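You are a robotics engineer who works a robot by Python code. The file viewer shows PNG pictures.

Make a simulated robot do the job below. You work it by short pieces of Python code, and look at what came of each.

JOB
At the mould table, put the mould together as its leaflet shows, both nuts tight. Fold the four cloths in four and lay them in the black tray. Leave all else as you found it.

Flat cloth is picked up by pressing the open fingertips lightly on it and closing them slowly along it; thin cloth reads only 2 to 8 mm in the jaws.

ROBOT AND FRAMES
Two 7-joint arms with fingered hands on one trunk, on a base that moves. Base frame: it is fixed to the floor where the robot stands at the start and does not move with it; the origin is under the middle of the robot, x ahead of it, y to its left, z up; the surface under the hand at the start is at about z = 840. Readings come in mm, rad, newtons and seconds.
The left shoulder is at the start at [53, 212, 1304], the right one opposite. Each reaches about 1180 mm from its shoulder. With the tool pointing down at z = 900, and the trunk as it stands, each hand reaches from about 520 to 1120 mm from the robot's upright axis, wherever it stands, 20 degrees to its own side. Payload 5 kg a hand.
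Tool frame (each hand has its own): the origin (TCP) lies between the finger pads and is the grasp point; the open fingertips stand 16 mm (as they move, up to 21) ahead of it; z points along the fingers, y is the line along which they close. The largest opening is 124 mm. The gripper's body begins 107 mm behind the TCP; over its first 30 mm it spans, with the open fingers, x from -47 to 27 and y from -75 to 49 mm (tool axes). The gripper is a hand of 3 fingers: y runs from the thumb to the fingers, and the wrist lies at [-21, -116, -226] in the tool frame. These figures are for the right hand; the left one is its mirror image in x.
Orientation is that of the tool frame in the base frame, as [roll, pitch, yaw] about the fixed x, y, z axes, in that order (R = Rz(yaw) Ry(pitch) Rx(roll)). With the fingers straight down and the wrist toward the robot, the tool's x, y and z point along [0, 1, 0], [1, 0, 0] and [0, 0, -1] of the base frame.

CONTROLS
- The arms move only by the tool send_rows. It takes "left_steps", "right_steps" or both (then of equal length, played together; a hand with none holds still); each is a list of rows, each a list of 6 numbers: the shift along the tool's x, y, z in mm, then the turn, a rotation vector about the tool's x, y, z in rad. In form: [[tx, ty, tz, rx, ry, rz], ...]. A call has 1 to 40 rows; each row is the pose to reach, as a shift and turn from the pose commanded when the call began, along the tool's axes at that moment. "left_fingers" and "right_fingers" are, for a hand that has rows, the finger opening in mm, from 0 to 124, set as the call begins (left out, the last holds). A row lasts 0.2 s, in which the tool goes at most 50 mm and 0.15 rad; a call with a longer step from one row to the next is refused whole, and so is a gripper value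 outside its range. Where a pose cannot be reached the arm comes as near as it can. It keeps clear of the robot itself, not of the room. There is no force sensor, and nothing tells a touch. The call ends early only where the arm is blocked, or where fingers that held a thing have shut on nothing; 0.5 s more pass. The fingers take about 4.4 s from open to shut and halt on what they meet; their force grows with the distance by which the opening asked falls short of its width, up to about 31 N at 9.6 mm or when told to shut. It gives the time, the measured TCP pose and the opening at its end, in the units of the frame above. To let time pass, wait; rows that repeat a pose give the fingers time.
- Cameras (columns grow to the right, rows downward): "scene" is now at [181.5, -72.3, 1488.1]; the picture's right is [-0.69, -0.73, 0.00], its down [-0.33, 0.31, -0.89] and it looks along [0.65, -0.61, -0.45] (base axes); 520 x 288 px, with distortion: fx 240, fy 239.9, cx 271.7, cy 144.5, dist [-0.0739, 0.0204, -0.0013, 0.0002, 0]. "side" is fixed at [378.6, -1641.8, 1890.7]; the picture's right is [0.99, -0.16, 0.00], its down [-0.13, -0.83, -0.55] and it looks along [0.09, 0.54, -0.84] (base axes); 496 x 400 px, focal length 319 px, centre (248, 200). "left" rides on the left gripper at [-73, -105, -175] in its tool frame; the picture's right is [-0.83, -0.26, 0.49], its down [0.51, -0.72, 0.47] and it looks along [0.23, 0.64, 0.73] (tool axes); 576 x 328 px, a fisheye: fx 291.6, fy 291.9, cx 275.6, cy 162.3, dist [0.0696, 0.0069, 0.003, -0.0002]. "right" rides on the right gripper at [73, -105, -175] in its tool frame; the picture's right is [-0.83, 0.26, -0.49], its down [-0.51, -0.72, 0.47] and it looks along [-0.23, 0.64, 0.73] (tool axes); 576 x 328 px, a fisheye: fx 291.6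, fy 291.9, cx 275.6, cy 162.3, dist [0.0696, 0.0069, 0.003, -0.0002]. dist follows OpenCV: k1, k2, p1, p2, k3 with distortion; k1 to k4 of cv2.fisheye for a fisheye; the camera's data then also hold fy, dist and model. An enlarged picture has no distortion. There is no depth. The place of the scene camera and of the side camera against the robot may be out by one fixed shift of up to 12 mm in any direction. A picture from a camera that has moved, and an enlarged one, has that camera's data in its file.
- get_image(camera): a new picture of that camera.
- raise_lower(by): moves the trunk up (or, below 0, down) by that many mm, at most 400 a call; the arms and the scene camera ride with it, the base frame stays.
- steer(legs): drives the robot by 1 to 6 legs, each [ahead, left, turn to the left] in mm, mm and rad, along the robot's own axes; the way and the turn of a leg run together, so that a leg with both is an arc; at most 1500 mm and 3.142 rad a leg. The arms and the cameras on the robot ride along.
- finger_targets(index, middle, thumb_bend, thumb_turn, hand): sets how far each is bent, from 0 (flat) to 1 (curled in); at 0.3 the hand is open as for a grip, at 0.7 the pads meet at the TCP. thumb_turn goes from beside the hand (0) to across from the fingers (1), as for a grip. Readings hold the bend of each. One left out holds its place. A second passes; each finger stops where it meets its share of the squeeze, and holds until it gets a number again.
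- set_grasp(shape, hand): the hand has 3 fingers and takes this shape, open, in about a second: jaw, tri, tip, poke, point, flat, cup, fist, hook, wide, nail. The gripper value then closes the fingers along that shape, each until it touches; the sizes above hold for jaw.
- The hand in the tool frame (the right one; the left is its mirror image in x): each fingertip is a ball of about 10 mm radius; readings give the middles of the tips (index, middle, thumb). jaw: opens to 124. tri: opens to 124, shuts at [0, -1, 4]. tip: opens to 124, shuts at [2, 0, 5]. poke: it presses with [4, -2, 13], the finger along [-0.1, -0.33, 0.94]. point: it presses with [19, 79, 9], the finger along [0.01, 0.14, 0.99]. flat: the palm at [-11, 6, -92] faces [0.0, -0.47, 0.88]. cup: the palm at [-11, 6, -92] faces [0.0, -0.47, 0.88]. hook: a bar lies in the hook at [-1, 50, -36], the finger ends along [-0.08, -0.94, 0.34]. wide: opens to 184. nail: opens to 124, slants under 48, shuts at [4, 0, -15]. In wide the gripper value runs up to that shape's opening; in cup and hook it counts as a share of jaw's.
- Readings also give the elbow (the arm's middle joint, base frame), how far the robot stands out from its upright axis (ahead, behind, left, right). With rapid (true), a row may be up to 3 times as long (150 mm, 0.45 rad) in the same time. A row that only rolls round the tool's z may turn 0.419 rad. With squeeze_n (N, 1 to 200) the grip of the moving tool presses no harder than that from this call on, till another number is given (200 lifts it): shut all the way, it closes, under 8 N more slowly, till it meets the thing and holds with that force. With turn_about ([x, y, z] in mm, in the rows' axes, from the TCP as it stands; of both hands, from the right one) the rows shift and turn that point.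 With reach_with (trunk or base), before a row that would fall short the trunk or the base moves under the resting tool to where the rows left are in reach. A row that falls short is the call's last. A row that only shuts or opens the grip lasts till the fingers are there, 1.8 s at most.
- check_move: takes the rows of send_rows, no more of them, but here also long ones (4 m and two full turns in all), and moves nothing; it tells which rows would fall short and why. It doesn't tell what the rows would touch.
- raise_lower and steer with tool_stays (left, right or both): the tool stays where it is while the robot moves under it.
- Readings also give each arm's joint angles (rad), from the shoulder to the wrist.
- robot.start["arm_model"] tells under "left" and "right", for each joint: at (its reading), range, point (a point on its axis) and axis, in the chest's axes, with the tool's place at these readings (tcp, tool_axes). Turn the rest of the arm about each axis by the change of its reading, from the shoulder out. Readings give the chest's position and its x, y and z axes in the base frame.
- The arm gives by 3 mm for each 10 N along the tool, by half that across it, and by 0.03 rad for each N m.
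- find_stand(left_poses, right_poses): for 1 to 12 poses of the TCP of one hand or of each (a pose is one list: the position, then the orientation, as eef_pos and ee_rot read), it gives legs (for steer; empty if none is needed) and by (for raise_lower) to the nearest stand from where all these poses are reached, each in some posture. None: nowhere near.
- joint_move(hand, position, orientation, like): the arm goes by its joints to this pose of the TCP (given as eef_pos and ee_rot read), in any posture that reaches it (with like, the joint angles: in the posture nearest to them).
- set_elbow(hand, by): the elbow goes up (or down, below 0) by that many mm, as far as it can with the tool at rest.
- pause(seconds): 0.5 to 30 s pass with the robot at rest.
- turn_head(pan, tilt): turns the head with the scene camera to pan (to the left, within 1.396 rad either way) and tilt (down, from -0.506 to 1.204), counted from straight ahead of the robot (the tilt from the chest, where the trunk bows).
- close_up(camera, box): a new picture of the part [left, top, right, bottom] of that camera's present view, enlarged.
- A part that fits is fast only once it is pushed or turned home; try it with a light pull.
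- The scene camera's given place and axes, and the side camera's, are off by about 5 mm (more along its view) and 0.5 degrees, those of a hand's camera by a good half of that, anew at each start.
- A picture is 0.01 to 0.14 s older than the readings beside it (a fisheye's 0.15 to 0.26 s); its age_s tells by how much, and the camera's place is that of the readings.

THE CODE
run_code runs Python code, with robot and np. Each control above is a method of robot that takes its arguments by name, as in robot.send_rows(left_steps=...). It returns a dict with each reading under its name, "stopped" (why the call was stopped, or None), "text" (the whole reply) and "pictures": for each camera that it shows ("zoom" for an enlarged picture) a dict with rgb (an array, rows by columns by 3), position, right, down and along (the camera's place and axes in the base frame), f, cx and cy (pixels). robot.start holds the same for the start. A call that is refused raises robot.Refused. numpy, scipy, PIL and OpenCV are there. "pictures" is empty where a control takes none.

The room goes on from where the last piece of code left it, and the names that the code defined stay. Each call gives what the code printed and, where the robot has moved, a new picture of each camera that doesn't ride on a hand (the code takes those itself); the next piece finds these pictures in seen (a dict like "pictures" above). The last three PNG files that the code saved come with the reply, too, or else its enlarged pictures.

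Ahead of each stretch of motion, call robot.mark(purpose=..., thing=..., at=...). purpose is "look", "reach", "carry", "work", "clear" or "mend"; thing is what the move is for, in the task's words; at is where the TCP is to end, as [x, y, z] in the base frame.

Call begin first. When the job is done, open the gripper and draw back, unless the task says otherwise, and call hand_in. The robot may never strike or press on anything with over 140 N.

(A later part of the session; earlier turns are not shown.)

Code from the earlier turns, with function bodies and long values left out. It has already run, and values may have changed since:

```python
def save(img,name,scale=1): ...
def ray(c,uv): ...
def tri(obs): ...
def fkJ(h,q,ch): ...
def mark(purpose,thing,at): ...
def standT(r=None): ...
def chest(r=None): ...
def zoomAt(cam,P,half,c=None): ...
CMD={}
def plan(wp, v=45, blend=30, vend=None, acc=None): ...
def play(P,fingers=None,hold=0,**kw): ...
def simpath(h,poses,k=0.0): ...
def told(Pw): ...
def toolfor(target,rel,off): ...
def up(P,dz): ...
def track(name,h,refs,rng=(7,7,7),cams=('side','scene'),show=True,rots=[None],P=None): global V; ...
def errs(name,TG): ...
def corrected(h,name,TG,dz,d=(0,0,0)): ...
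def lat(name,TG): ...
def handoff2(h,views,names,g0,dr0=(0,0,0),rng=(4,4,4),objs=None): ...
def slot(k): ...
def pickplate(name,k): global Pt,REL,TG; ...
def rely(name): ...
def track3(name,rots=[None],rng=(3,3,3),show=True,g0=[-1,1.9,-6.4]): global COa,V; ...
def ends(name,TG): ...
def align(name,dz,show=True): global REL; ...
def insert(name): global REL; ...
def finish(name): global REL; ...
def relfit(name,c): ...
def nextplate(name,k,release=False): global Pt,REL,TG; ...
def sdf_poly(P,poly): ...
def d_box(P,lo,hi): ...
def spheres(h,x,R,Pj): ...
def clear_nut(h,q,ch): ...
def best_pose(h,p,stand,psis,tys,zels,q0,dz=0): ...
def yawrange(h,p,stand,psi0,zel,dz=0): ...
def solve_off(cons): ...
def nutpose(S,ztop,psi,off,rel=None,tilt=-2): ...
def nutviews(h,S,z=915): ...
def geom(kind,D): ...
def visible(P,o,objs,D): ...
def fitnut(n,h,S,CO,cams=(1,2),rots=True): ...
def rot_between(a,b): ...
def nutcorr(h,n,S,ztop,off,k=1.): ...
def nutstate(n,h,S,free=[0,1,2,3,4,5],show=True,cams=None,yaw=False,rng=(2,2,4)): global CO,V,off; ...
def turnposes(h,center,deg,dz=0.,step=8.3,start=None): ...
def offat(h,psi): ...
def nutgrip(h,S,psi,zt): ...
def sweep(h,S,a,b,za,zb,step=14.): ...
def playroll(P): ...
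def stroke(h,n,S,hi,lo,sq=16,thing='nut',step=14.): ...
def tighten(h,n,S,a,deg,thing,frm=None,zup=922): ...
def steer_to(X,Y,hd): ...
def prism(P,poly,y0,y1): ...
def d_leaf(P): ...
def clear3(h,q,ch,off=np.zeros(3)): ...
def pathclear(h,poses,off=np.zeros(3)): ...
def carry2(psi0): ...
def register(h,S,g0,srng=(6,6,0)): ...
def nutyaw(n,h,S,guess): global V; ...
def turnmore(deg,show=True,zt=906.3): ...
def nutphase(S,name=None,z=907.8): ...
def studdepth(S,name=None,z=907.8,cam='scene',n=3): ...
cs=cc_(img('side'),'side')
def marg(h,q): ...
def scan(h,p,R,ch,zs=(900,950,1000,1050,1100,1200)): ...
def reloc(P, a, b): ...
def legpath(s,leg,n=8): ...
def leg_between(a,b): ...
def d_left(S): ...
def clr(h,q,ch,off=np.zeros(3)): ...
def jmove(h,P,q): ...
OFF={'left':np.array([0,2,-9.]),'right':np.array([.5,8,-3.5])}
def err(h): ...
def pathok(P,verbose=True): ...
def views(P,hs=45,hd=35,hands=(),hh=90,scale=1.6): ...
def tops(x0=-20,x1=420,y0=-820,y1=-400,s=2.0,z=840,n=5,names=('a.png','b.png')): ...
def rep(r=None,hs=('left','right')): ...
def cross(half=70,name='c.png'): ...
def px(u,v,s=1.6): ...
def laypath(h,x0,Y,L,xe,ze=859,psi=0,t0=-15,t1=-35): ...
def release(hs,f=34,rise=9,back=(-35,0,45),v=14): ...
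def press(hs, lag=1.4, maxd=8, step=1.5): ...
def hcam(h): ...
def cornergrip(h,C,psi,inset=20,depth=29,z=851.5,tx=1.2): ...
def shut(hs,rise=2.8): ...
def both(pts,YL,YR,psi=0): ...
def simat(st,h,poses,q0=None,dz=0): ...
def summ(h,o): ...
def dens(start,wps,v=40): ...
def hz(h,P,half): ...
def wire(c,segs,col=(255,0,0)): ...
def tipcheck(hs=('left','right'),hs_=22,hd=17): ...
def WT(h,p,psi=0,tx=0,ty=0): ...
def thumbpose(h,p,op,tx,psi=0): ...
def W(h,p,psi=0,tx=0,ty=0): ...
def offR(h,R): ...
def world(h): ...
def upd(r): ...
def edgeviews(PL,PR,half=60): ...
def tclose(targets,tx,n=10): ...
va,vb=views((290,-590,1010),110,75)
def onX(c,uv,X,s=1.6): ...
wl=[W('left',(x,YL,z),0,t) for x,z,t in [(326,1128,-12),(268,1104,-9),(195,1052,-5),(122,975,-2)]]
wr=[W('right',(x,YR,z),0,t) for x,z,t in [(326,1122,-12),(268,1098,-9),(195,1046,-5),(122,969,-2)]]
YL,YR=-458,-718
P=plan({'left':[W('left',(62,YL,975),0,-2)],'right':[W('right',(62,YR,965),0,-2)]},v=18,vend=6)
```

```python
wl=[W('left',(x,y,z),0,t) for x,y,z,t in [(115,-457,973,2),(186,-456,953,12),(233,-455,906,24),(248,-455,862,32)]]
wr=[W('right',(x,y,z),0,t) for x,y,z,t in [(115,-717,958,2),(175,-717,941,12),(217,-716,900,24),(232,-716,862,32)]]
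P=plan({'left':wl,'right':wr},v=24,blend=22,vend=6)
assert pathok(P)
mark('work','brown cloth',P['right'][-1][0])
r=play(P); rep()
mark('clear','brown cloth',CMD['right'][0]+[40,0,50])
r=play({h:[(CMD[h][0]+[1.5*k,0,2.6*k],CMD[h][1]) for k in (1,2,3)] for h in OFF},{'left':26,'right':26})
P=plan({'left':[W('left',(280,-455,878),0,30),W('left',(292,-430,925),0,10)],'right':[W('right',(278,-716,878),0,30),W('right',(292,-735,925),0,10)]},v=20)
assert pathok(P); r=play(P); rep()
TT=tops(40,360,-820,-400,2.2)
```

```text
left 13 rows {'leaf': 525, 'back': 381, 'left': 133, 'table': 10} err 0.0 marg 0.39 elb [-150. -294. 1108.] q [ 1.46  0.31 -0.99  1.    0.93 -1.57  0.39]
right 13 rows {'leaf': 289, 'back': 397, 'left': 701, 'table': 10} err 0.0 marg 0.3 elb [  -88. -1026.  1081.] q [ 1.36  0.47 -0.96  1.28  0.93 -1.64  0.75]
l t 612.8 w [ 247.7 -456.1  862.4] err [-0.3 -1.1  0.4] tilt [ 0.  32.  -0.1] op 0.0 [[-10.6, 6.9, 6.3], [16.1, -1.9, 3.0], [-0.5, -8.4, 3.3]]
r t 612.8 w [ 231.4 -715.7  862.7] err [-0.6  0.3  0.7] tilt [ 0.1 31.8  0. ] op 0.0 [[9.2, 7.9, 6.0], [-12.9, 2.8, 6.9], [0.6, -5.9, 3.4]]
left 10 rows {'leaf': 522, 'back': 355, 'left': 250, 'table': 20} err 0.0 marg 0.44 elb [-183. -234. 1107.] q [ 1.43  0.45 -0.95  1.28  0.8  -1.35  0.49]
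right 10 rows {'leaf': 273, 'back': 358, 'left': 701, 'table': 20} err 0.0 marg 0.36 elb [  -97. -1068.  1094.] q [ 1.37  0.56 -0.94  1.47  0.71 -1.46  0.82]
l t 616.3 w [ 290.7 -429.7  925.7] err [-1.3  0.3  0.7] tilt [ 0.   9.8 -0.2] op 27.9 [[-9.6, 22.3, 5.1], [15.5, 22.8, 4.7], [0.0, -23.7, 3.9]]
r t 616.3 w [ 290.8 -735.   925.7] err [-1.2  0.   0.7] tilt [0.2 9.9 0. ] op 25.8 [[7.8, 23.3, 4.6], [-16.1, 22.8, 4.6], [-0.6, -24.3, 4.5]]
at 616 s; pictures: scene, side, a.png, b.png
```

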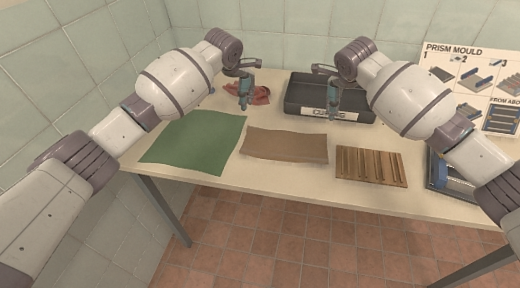

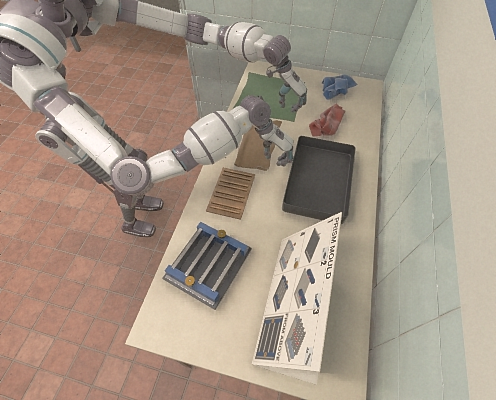

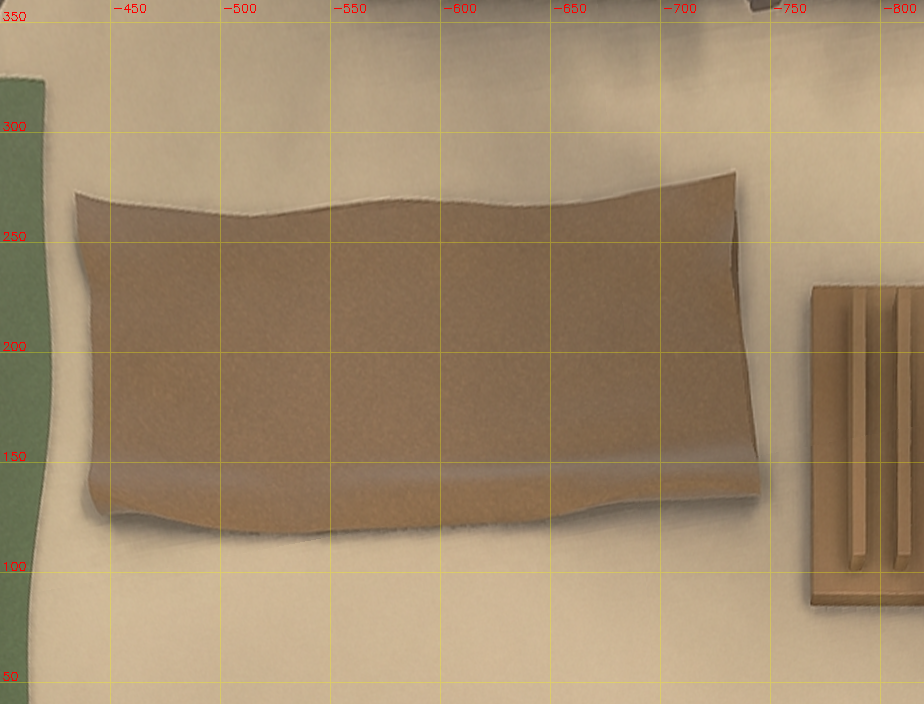

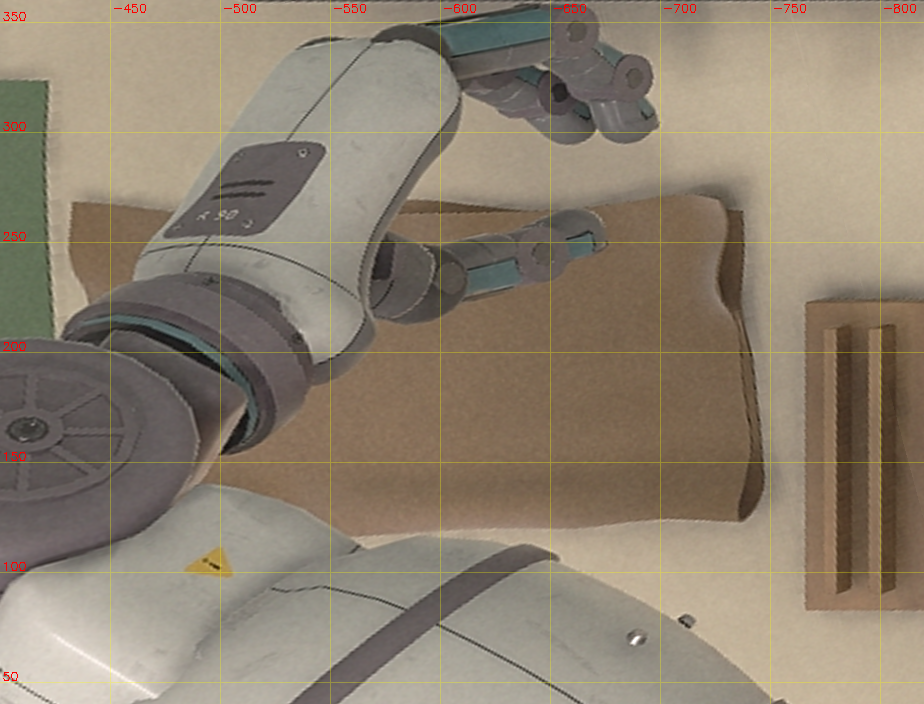

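```python
def Wm(h,p,tilt=0,rot=0):
    # hands facing each other across a fold line along X; tilt>0: fingers point toward +Y
    return W(h,p,(90 if h=='right' else -90)+rot,(-tilt if h=='right' else tilt))
YM=-590
gr=Wm('right',(142,YM,856)); gl=Wm('left',(238,YM,856))
P=plan({'right':[W('right',(200,-700,940),45,0),up(gr,55),gr],'left':[W('left',(270,-470,940),-45,0),up(gl,55),gl]},v=42,vend=6)
print(pathok(P))
def handgap(PL,PR,oL,oR):
    g=[]
    for a,b in zip(oL,oR):
        x,R,Pj,J=fkJ('left',a[0],chest()); SL_=spheres('left',x,R,Pj); x,R,Pj,J=fkJ('right',b[0],chest()); SR_=spheres('right',x,R,Pj)
        g.append((np.linalg.norm(SL_[:,None,:3]+OFF['left']-SR_[None,:,:3]-OFF['right'],axis=2)-SL_[:,None,3]-SR_[None,:,3]).min())
    return round(min(g))
oL=simpath('left',P['left']); oR=simpath('right',P['right']); print('gap',handgap(0,0,oL,oR))
now=standT()
for st in [(-400,-720,8),(-380,-740,0)]:
  for nm,Y0,sg in (('A',-560,-1),('B',-895,1)):
    print(st,nm)
    for h,X,o in (('left',525,oL),('right',430,oR)):
        s0=reloc(up(P[h][-1],200),now,st); q0=simat(now,h,dens(P[h][-1],[up(P[h][-1],200)]),o[-1][0])[-1][0]
        a=dens(s0,[Wm(h,(X,Y0+sg*10,1040)),Wm(h,(X,Y0+sg*10,975),-sg*5),Wm(h,(X,Y0+sg*90,910),-sg*25),Wm(h,(X,Y0+sg*145,864),-sg*35)])
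        summ(h,simat(st,h,a,q0))
```

```text
right 17 rows {'leaf': 279, 'back': 370, 'left': 597, 'table': 31} err 0.0 marg 0.56 elb [ -114. -1059.  1059.] q [ 1.28  0.54 -1.06  1.54  1.4  -1.15 -0.67]
left 17 rows {'leaf': 391, 'back': 366, 'left': 230, 'table': 31} err 0.0 marg 0.61 elb [-154. -317. 1082.] q [ 1.4   0.26 -0.97  1.02  1.5  -1.37 -1.18]
True
gap 12
(-400, -720, 8) A
  left err 2318.4 marg 0.01 joint 1 row 8 / 12 {'leaf': 283, 'back': 129, 'left': 96, 'table': 124} elb [-148. -563. 1724.] q [ 2.96 -0.21  0.31  0.04  2.7  -2.   -2.99]
  right err 0.0 marg 0.65 joint 6 row 1 / 12 {'leaf': 35, 'back': 224, 'left': 579, 'table': 9} elb [   31. -1078.  1010.] q [ 1.12  0.48 -0.64  1.06  1.98 -1.21 -1.45]
(-400, -720, 8) B
  left err 1813.9 marg 0.01 joint 1 row 9 / 16 {'leaf': 121, 'back': 153, 'left': 350, 'table': 129} elb [-136. -684. 1680.] q [ 2.96 -0.39 -1.13  0.04  1.49 -1.99 -2.99]
  right err 0.0 marg 0.48 joint 6 row 15 / 16 {'leaf': 83, 'back': 224, 'left': 639, 'table': 9} elb [  125. -1023.  1139.] q [ 1.53  0.41 -1.25  1.15  1.2  -1.53 -0.75]
(-380, -740, 0) A
  left err 0.0 marg 0.36 joint 2 row 12 / 13 {'leaf': 220, 'back': 129, 'left': 388, 'table': 9} elb [ 139. -580. 1186.] q [ 1.66 -0.04 -1.24  0.44  1.18 -1.45 -1.12]
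  right err 0.0 marg 0.56 joint 2 row 5 / 13 {'leaf': 35, 'back': 224, 'left': 580, 'table': 9} elb [   31. -1078.  1007.] q [ 1.17  0.32 -0.71  1.02  1.92 -1.22 -1.44]
(-380, -740, 0) B
  left err 5.9 marg 0.26 joint 4 row 11 / 12 {'leaf': 72, 'back': 128, 'left': 438, 'table': 9} elb [ 117. -510. 1115.] q [ 1.47  0.08 -0.6   0.3   1.86 -1.41 -1.76]
  right err 0.0 marg 0.49 joint 6 row 12 / 13 {'leaf': 83, 'back': 224, 'left': 718, 'table': 9} elb [  124. -1021.  1145.] q [ 1.57  0.22 -1.32  1.07  1.21 -1.52 -0.76]
at 616 s; pictures: scene, side
```

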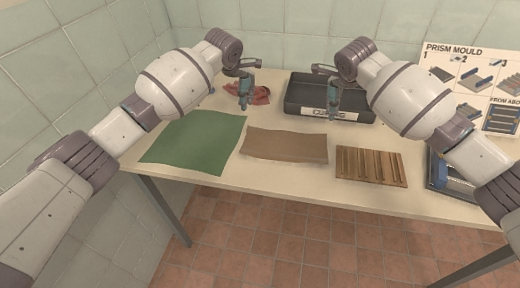

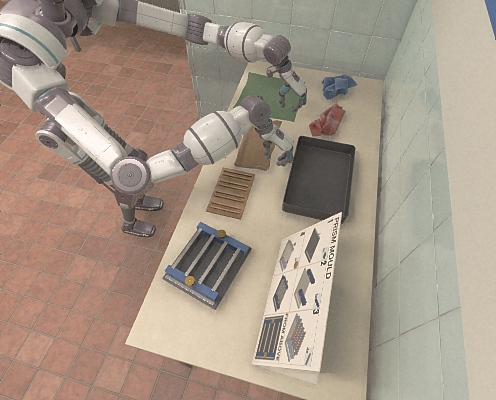

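```python
def Wm(h,p,tilt=0,rot=0,bal=0.6):
    return W(h,p,(90 if h=='right' else -90)+rot,bal+(-tilt if h=='right' else tilt))
gr=Wm('right',(142,-591,854)); gl=Wm('left',(238,-589,854))
P=plan({'right':[W('right',(200,-700,940),45,0),up(gr,55),gr],'left':[W('left',(270,-470,940),-45,0),up(gl,55),gl]},v=42,vend=6)
assert pathok(P)
mark('reach','brown cloth',gr[0])
r=play(P,{'left':74,'right':74}); assert not r['stopped']; rep()
press(['left','right'],0.9,step=1.3)
ZC={h:world(h)[2] for h in OFF}
r=play({h:[up(CMD[h],ZC[h]+0.7-(CMD[h][0][2]+OFF[h][2]))] for h in OFF}); rep()
mark('work','brown cloth',gr[0])
r=play({h:[CMD[h]] for h in OFF},{'left':40,'right':40}); rep()
TT=tops(40,360,-820,-400,2.2,names=('a.png',None)); save(zoomAt('side',np.array([190,-590,850.]),45,cs)['rgb'],'b.png',1.6)
save(np.hstack([hz(h,(190,-590,850),110)['rgb'] for h in OFF]),'c.png')
```

```text
right 17 rows {'leaf': 279, 'back': 370, 'left': 598, 'table': 29} err 0.0 marg 0.56 elb [ -113. -1058.  1059.] q [ 1.29  0.54 -1.06  1.53  1.4  -1.15 -0.67]
left 17 rows {'leaf': 392, 'back': 366, 'left': 230, 'table': 29} err 0.0 marg 0.61 elb [-154. -318. 1083.] q [ 1.41  0.26 -0.98  1.02  1.49 -1.37 -1.18]
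l t 620.2 w [ 237.  -588.6  854.3] err [-1.   0.4  0.3] tilt [-89.9   0.8   0. ] op 70.8 [[-8.7, 48.0, 5.0], [15.9, 45.4, 4.5], [1.0, -47.0, 2.6]]
r t 620.2 w [ 141.  -590.8  854. ] err [-1.   0.2  0. ] tilt [90.1  0.6 -0.1] op 72.0 [[7.8, 46.7, 5.2], [-16.0, 47.1, 4.9], [0.3, -46.6, 4.4]]
pressed {'left': (np.float64(852.5), np.float64(0.8)), 'right': (np.float64(850.9), np.float64(0.8))}
l t 622.3 w [ 237.4 -588.3  853.5] err [-0.6  0.7  0.3] tilt [-89.9   0.7   0. ] op 72.7 [[-8.7, 48.0, 5.0], [15.2, 47.5, 4.8], [0.2, -48.0, 2.4]]
r t 622.3 w [ 141.1 -590.5  852. ] err [-0.9  0.5  0.4] tilt [90.   0.6 -0.2] op 72.0 [[7.8, 46.7, 5.2], [-16.0, 47.1, 4.9], [0.3, -46.6, 4.4]]
STOPPED: stopped in row 1 (right hand): the held thing left the tool; the commanded pose is now the measured one
time: 623.9
left_eef_pos: [621.0, -694.6, 861.2]
left_ee_rot: [-3.128, 0.0, -0.419]
left_opening: 39.1
left_shape: jaw
left_bend: [0.58, 0.57, 0.58, 1.0]
left_fingertips: [[-9.7, 28.5, 4.3], [14.7, 30.3, 5.0], [-0.1, -29.8, 3.5]]
left_joint angles: [1.403, 0.264, -0.97, 1.023, 1.484, -1.375, -1.175]
left_elbow: [374.9, -286.0, 1081.0]
right_eef_pos: [529.5, -662.5, 855.6]
right_ee_rot: [-3.131, 0.004, 2.721]
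right_opening: 35.8
right_shape: jaw
right_bend: [0.58, 0.58, 0.59, 1.0]
right_fingertips: [[8.2, 29.4, 4.7], [-15.6, 29.1, 3.7], [0.0, -30.0, 3.3]]
right_joint angles: [1.288, 0.543, -1.0
l t 623.9 w [ 237.3 -588.4  853.5] err [0. 0. 0.] tilt [-89.9   0.8   0. ] op 39.1 [[-9.7, 28.5, 4.3], [14.7, 30.3, 5.0], [-0.1, -29.8, 3.5]]
r t 623.9 w [ 141.2 -590.4  852.1] err [0. 0. 0.] tilt [90.   0.6 -0.2] op 35.8 [[8.2, 29.4, 4.7], [-15.6, 29.1, 3.7], [0.0, -30.0, 3.3]]
at 624 s; pictures: scene, side, a.png, b.png, c.png
```

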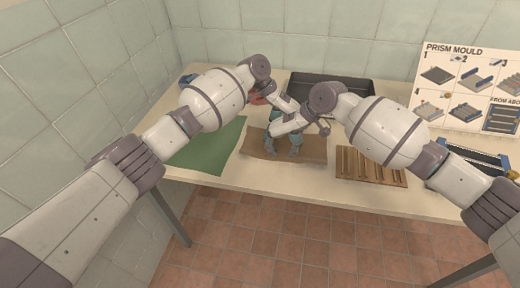

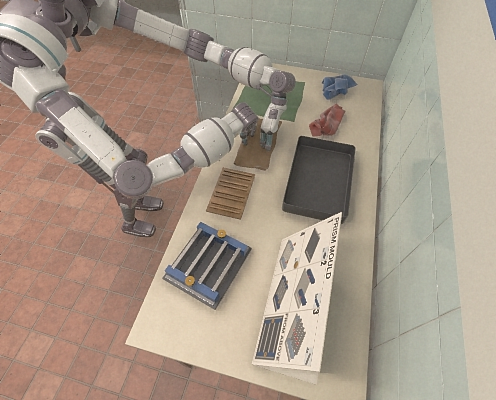

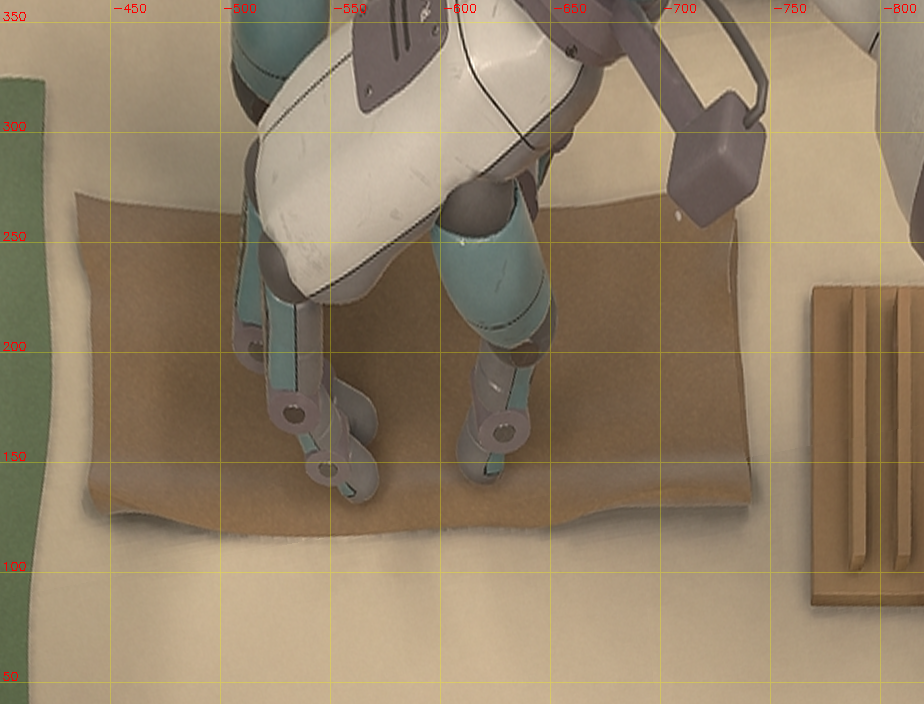

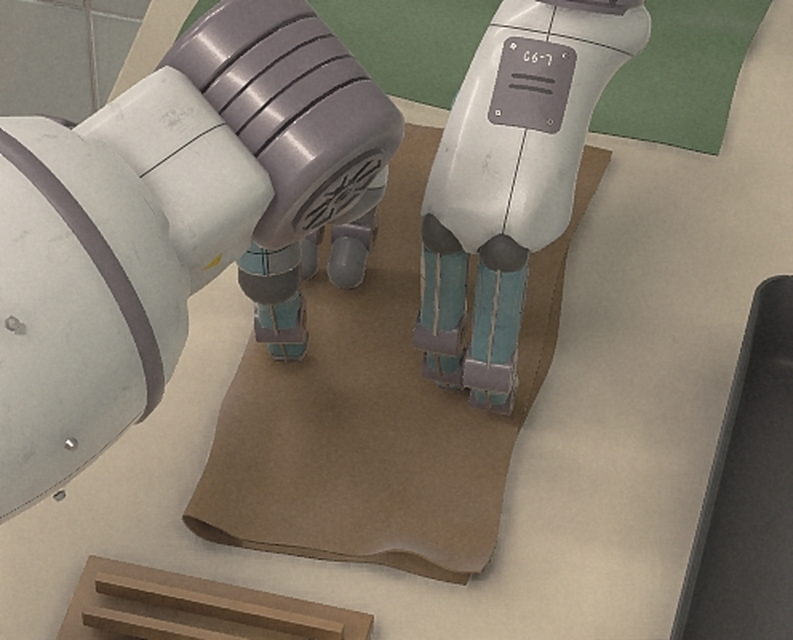

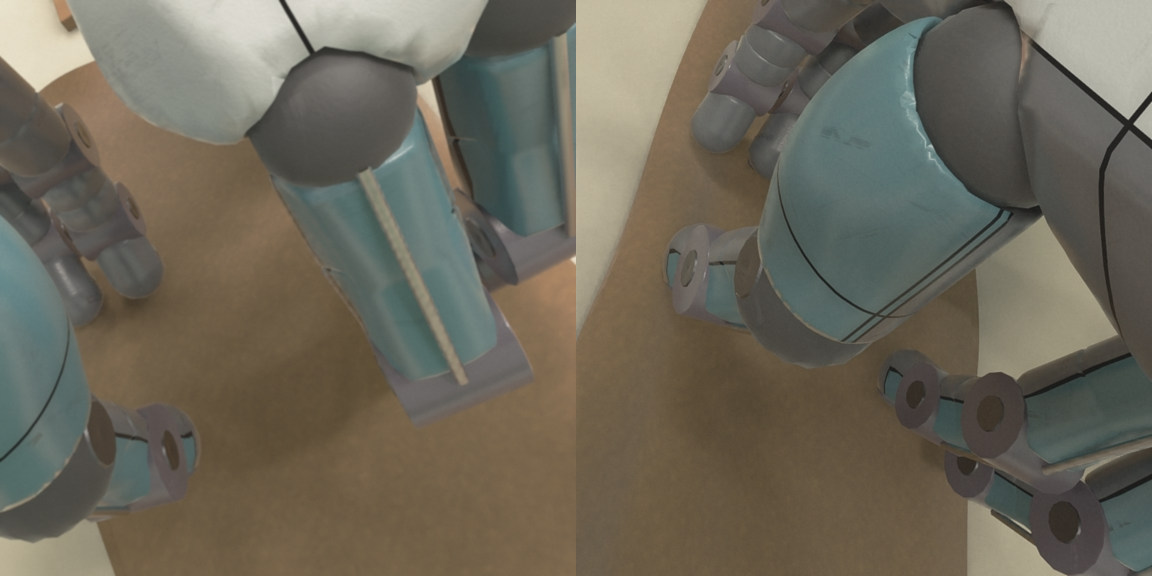

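```python
rep()
gr=Wm('right',(143,-591,851.5)); gl=Wm('left',(239,-589,853))
mark('mend','brown cloth',gr[0])
r=play({'left':[up(gl,7)],'right':[up(gr,9)]})
r=play({h:[CMD[h]] for h in OFF},{'left':80,'right':80}); rep()
r=play(plan({'left':[up(gl,-2.4)],'right':[up(gr,-2.8)]},v=5)); rep()
mark('work','brown cloth',gr[0])
r=play({h:[CMD[h]] for h in OFF},{'left':58,'right':58}); rep()
TT=tops(40,360,-820,-400,2.2,names=('a.png',None)); save(zoomAt('side',np.array([190,-590,850.]),45,cs)['rgb'],'b.png',1.6)
save(np.hstack([hz(h,(190,-590,850),110)['rgb'] for h in OFF]),'c.png')
```

```text
l t 623.9 w [ 237.3 -588.4  853.5] err [0. 0. 0.] tilt [-89.9   0.8   0. ] op 39.1 [[-9.7, 28.5, 4.3], [14.7, 30.3, 5.0], [-0.1, -29.8, 3.5]]
r t 623.9 w [ 141.2 -590.4  852.1] err [0. 0. 0.] tilt [90.   0.6 -0.2] op 35.8 [[8.2, 29.4, 4.7], [-15.6, 29.1, 3.7], [0.0, -30.0, 3.3]]
l t 625.8 w [ 239.1 -589.1  859.7] err [ 0.1 -0.1 -0.3] tilt [-89.9   0.8   0. ] op 80.1 [[-9.4, 48.4, 4.8], [16.6, 49.1, 4.5], [0.0, -50.9, 4.6]]
r t 625.8 w [ 143.2 -591.1  860.2] err [ 0.2 -0.1 -0.3] tilt [90.   0.6 -0.2] op 77.8 [[8.3, 48.6, 5.9], [-15.3, 48.8, 4.6], [-0.8, -51.6, 3.0]]
l t 626.8 w [ 239.5 -589.   852.2] err [ 0.5 -0.   1.6] tilt [-89.9   0.7   0. ] op 80.1 [[-9.4, 48.4, 4.8], [16.6, 49.1, 4.5], [0.0, -50.9, 4.6]]
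r t 626.8 w [ 143.  -591.1  850.1] err [ 0.  -0.1  1.4] tilt [90.   0.5 -0.2] op 77.8 [[8.3, 48.6, 5.9], [-15.5, 48.8, 4.9], [-0.8, -51.6, 3.0]]
l t 628.6 w [ 238.5 -589.2  852.1] err [-0.5 -0.2  1.5] tilt [-89.9   0.6   0.1] op 57.8 [[-8.5, 38.4, 4.6], [16.4, 37.5, 5.1], [0.0, -40.4, 3.9]]
r t 628.6 w [ 142.7 -590.8  849.6] err [-0.3  0.2  0.9] tilt [90.   0.5 -0.2] op 34.3 [[7.7, 23.7, 3.9], [-16.5, 26.7, 3.4], [1.2, -22.1, 1.6]]
at 629 s; pictures: scene, side, a.png, b.png, c.png
```

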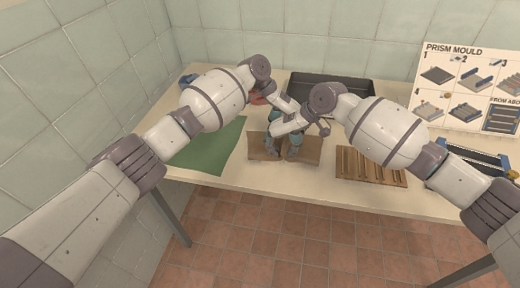

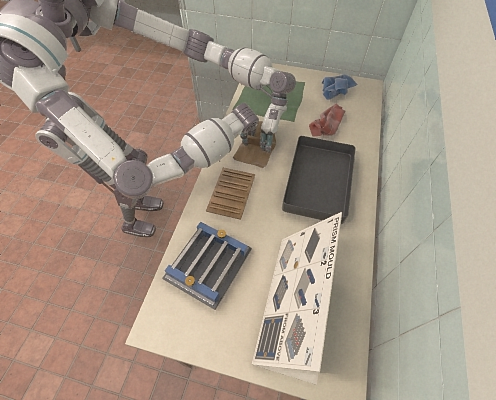

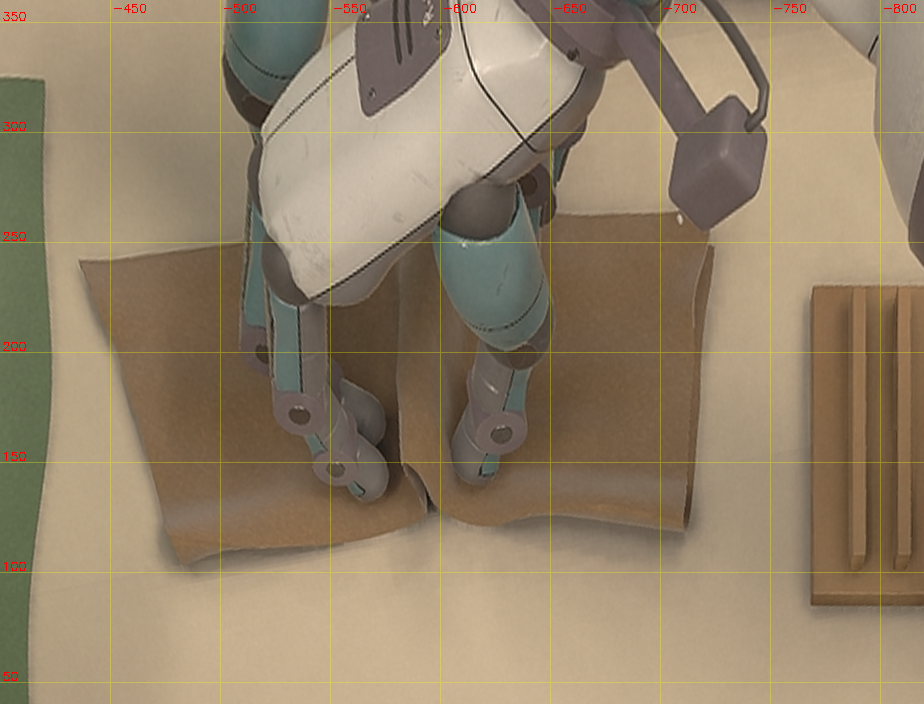

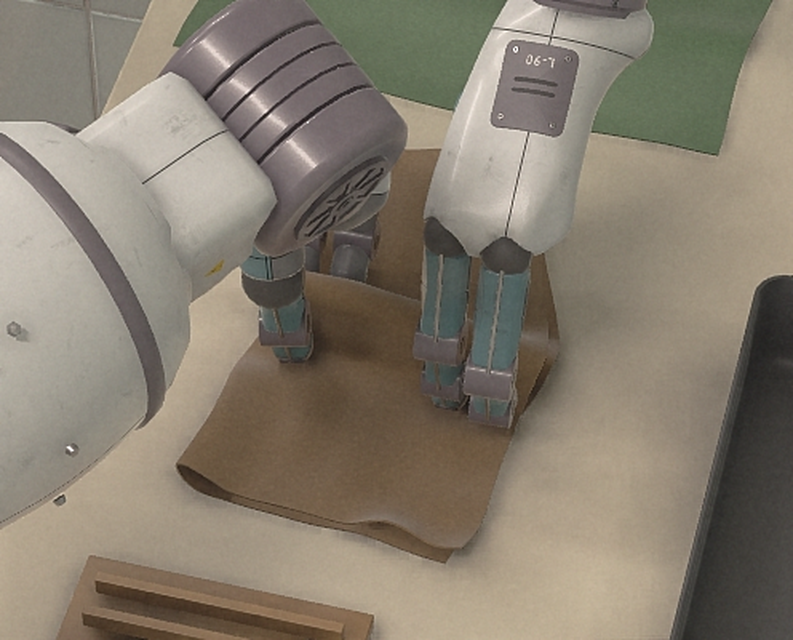

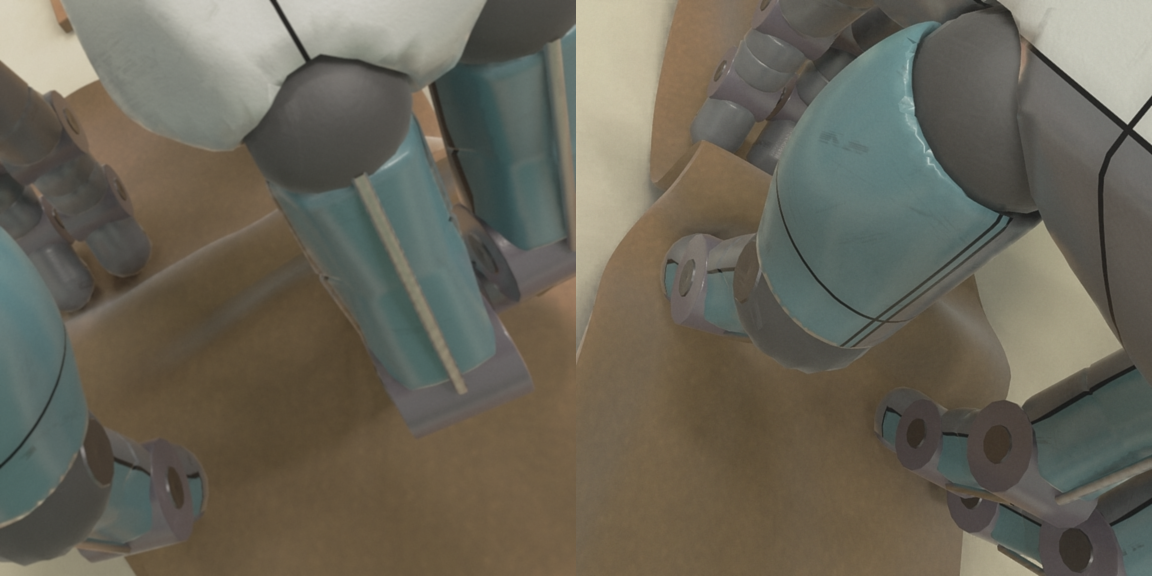

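```python
r=play({'left':[CMD['left']]},{'left':38}); rep()
TT=tops(40,360,-820,-400,2.2,names=('a.png',None)); save(zoomAt('side',np.array([190,-590,850.]),45,cs)['rgb'],'b.png',1.6)
save(np.hstack([hz(h,(190,-590,850),110)['rgb'] for h in OFF]),'c.png')
```

```text
l t 630.4 w [ 238.8 -589.   850.9] err [-0.2  0.   0.3] tilt [-89.9   0.8   0. ] op 25.8 [[-8.8, 16.3, 3.1], [15.3, 20.0, 3.0], [-1.1, -14.4, 0.3]]
r t 630.4 w [ 142.9 -591.   850.1] err [-0.1  0.   1.4] tilt [90.1  0.4 -0.2] op 31.4 [[7.8, 24.3, 4.5], [-15.4, 24.2, 5.1], [0.3, -25.7, 3.4]]
at 631 s; pictures: scene, side, a.png, b.png, c.png
```

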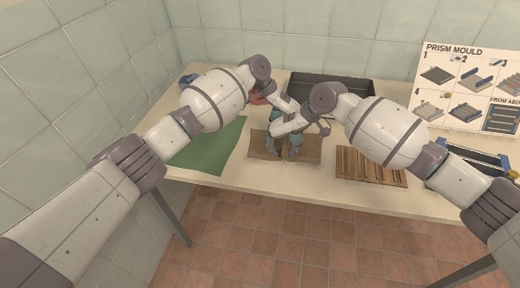

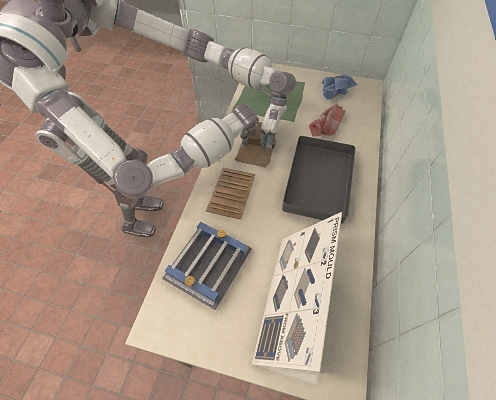

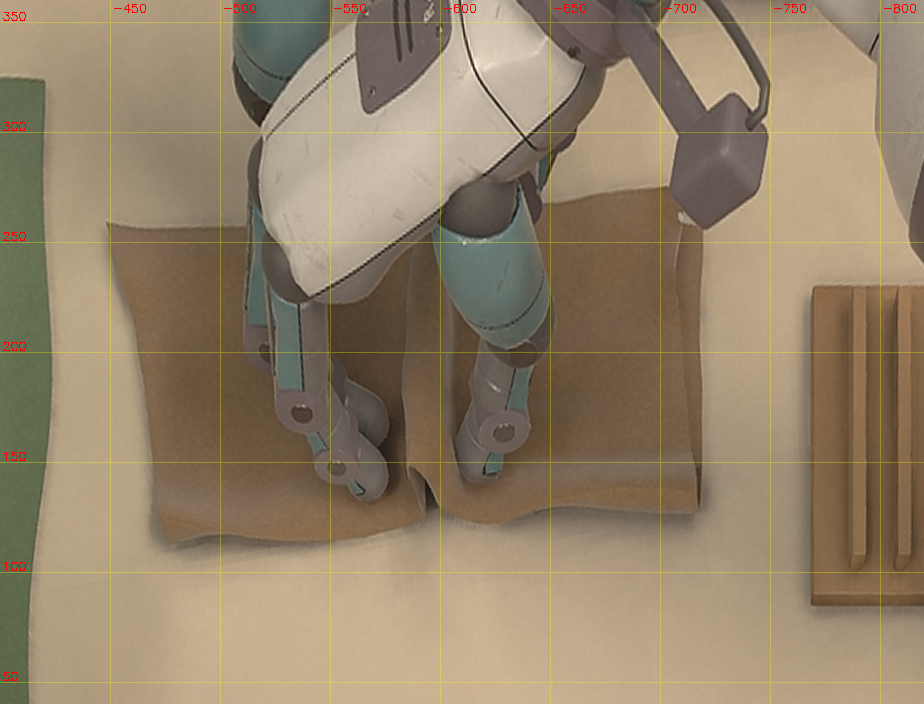

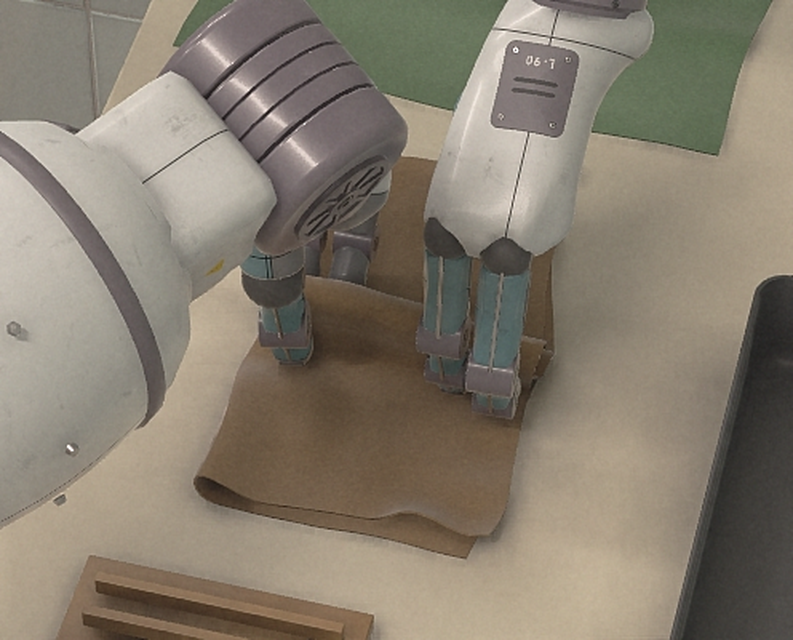

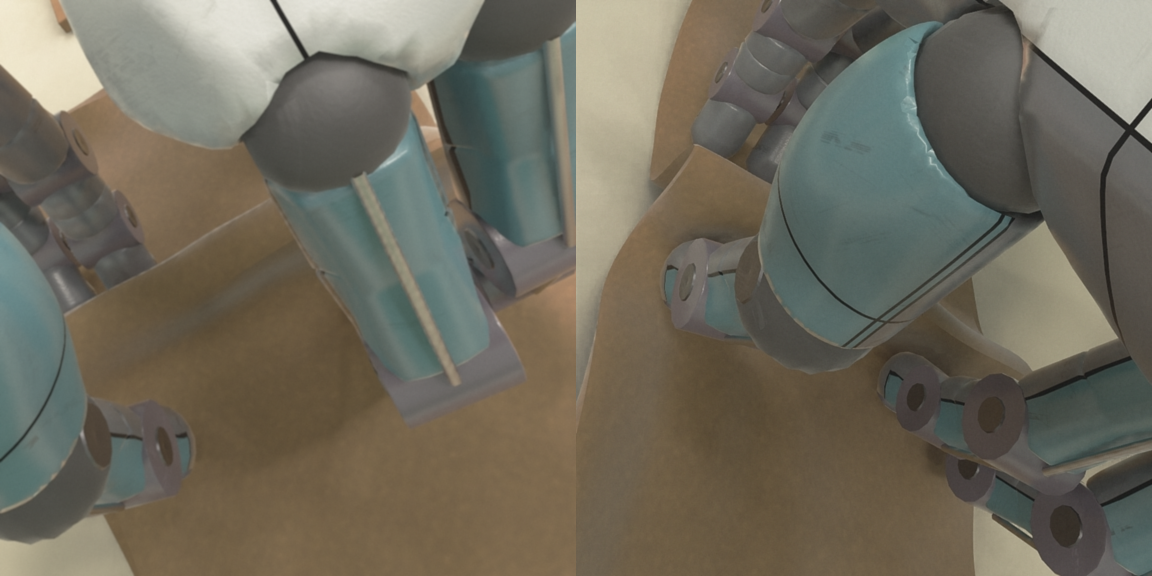

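```python
tl=W('left',(239,-593,852.8),-90,-2.0); tr=W('right',(143,-593,852.0),90,0)
r=play({'left':[tl],'right':[tr]}); rep()
r=shut(['left','right'],0)
TT=tops(40,360,-820,-400,2.2,names=('a.png',None)); save(zoomAt('side',np.array([190,-590,850.]),45,cs)['rgb'],'b.png',1.6)
save(np.hstack([hz(h,(190,-590,850),110)['rgb'] for h in OFF]),'c.png')
```

```text
l t 632.7 w [ 238.2 -593.1  852.4] err [-0.8 -0.1 -0.3] tilt [-89.9  -1.8   0. ] op 38.6 [[-9.8, 27.9, 5.3], [14.7, 29.5, 4.3], [0.4, -29.6, 3.4]]
r t 632.7 w [ 143.2 -593.2  852.2] err [ 0.2 -0.2  0.2] tilt [90.  -0.  -0.1] op 55.7 [[8.5, 37.6, 4.5], [-15.8, 38.0, 5.0], [0.0, -40.1, 3.2]]
l t 635.7 w [ 237.6 -593.5  852.6] err [-1.4 -0.5 -0.1] tilt [-89.9  -1.8   0. ] op 0.0 [[-8.3, 6.1, 6.4], [17.5, 4.2, 5.0], [-0.3, -13.9, 3.3]]
r t 635.7 w [ 143.8 -592.9  852.4] err [0.8 0.1 0.4] tilt [90.1 -0.1 -0.2] op 0.0 [[8.3, 3.6, 4.6], [-19.5, 3.2, 4.9], [0.8, -15.1, 3.7]]
at 636 s; pictures: scene, side, a.png, b.png, c.png
```

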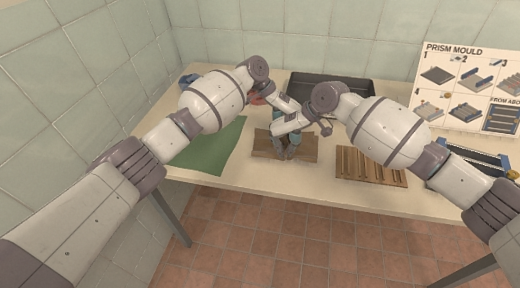

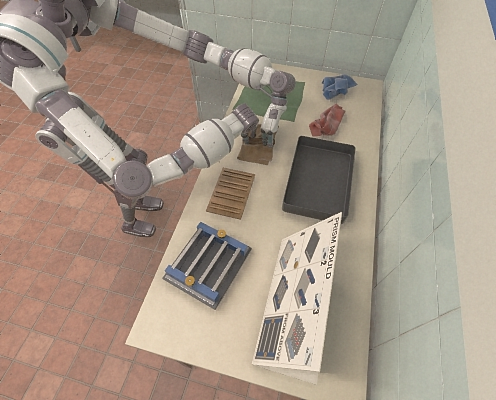

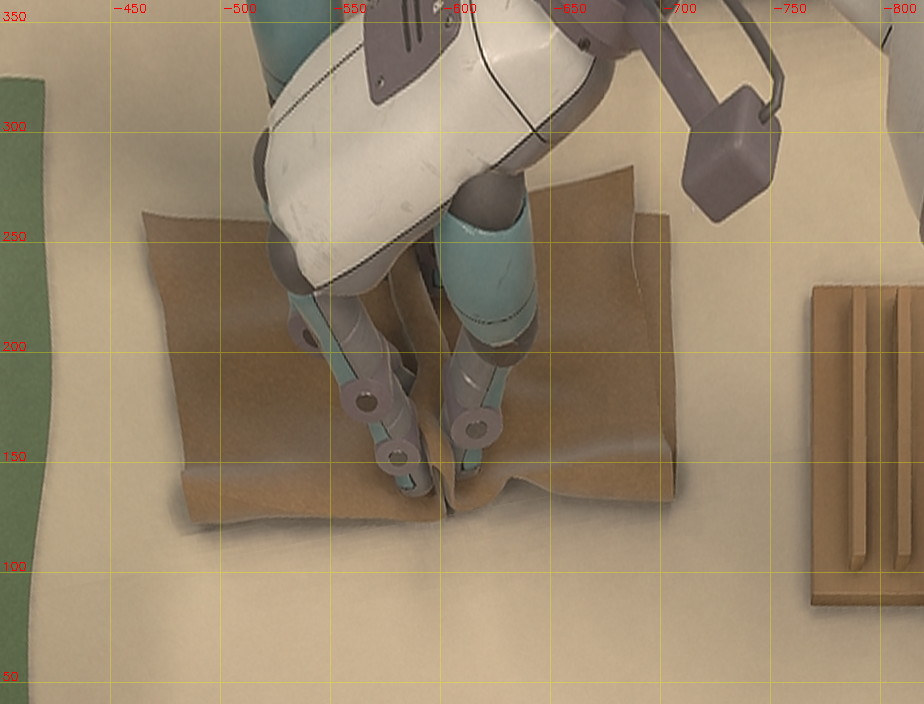

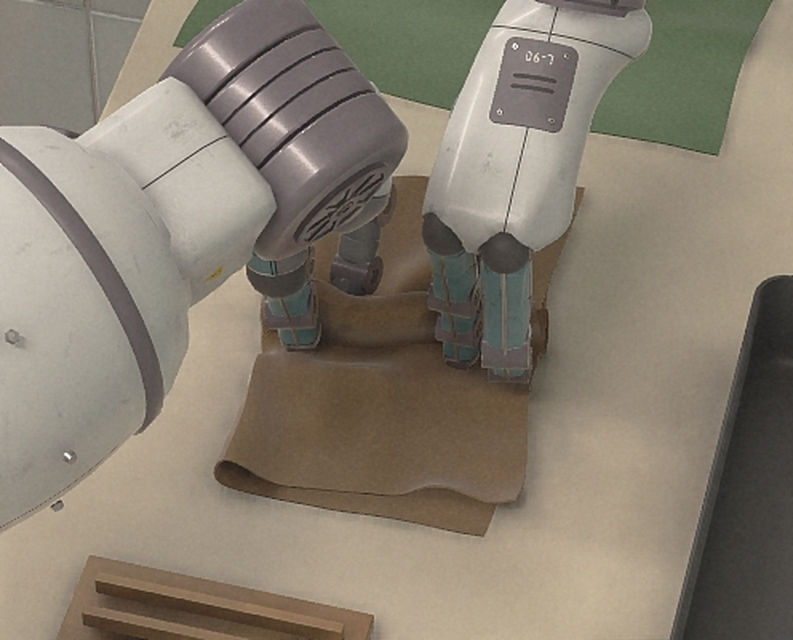

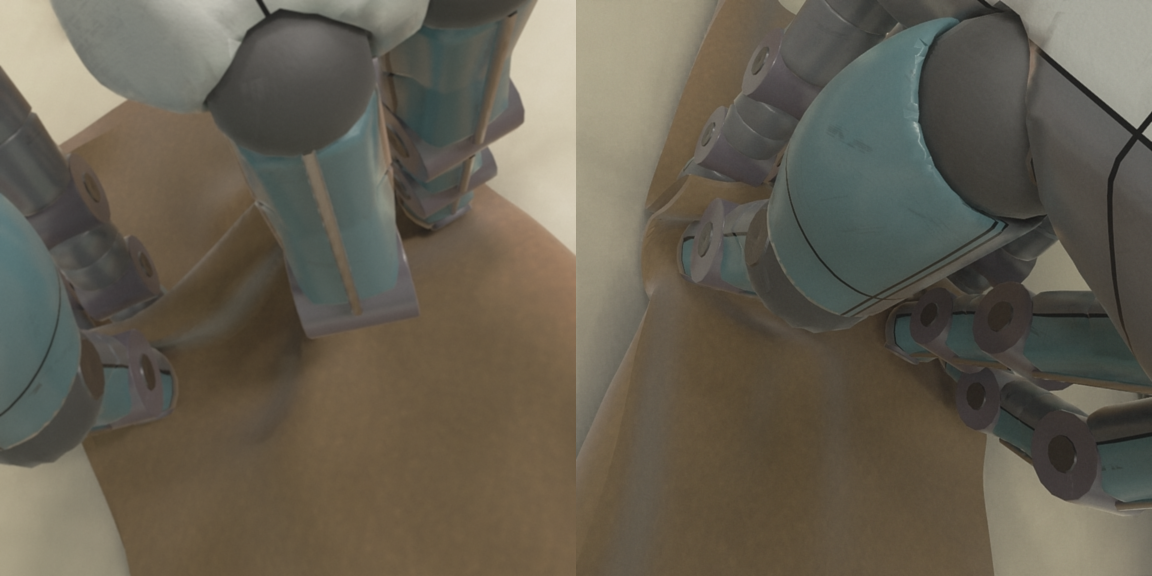

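```python
def pair(XL,XR,pts):
    # pts: (Y,z,tilt)
    return {'left':[Wm('left',(XL,y,z),t,bal=0) for y,z,t in pts],'right':[Wm('right',(XR,y,z),t,bal=0) for y,z,t in pts]}
P=plan(pair(239,143,[(-593,900,0),(-595,1055,0)]),v=24,vend=6)
assert pathok(P)
mark('carry','brown cloth',P['right'][-1][0])
r=play(P); rep()
va,vb=views((190,-590,980),60,45)
save(np.hstack([hz(h,(190,-595,990),110)['rgb'] for h in OFF]),'c.png')
```

```text
left 11 rows {'leaf': 391, 'back': 415, 'left': 318, 'table': 35} err 0.0 marg 0.45 elb [-125. -302. 1163.] q [ 1.59  0.28 -0.9   1.15  1.56 -1.55 -0.97]
right 11 rows {'leaf': 368, 'back': 511, 'left': 600, 'table': 36} err 0.0 marg 0.65 elb [  -74. -1065.  1142.] q [ 1.5   0.57 -0.97  1.65  1.52 -1.36 -0.5 ]
l t 638.6 w [ 238.  -596.1 1052.9] err [-1.  -1.1 -2.1] tilt [-89.8   0.1  -0.3] op 0.0 [[-8.3, 6.1, 6.4], [17.5, 4.2, 5.0], [-0.3, -13.9, 3.3]]
r t 638.6 w [ 144.  -595.7 1054.6] err [ 1.  -0.7 -0.4] tilt [90.1  0.   0.1] op 0.0 [[8.3, 3.6, 4.6], [-19.0, 2.8, 5.9], [-1.3, -14.8, 4.5]]
at 639 s; pictures: scene, side, a.png, b.png, c.png
```

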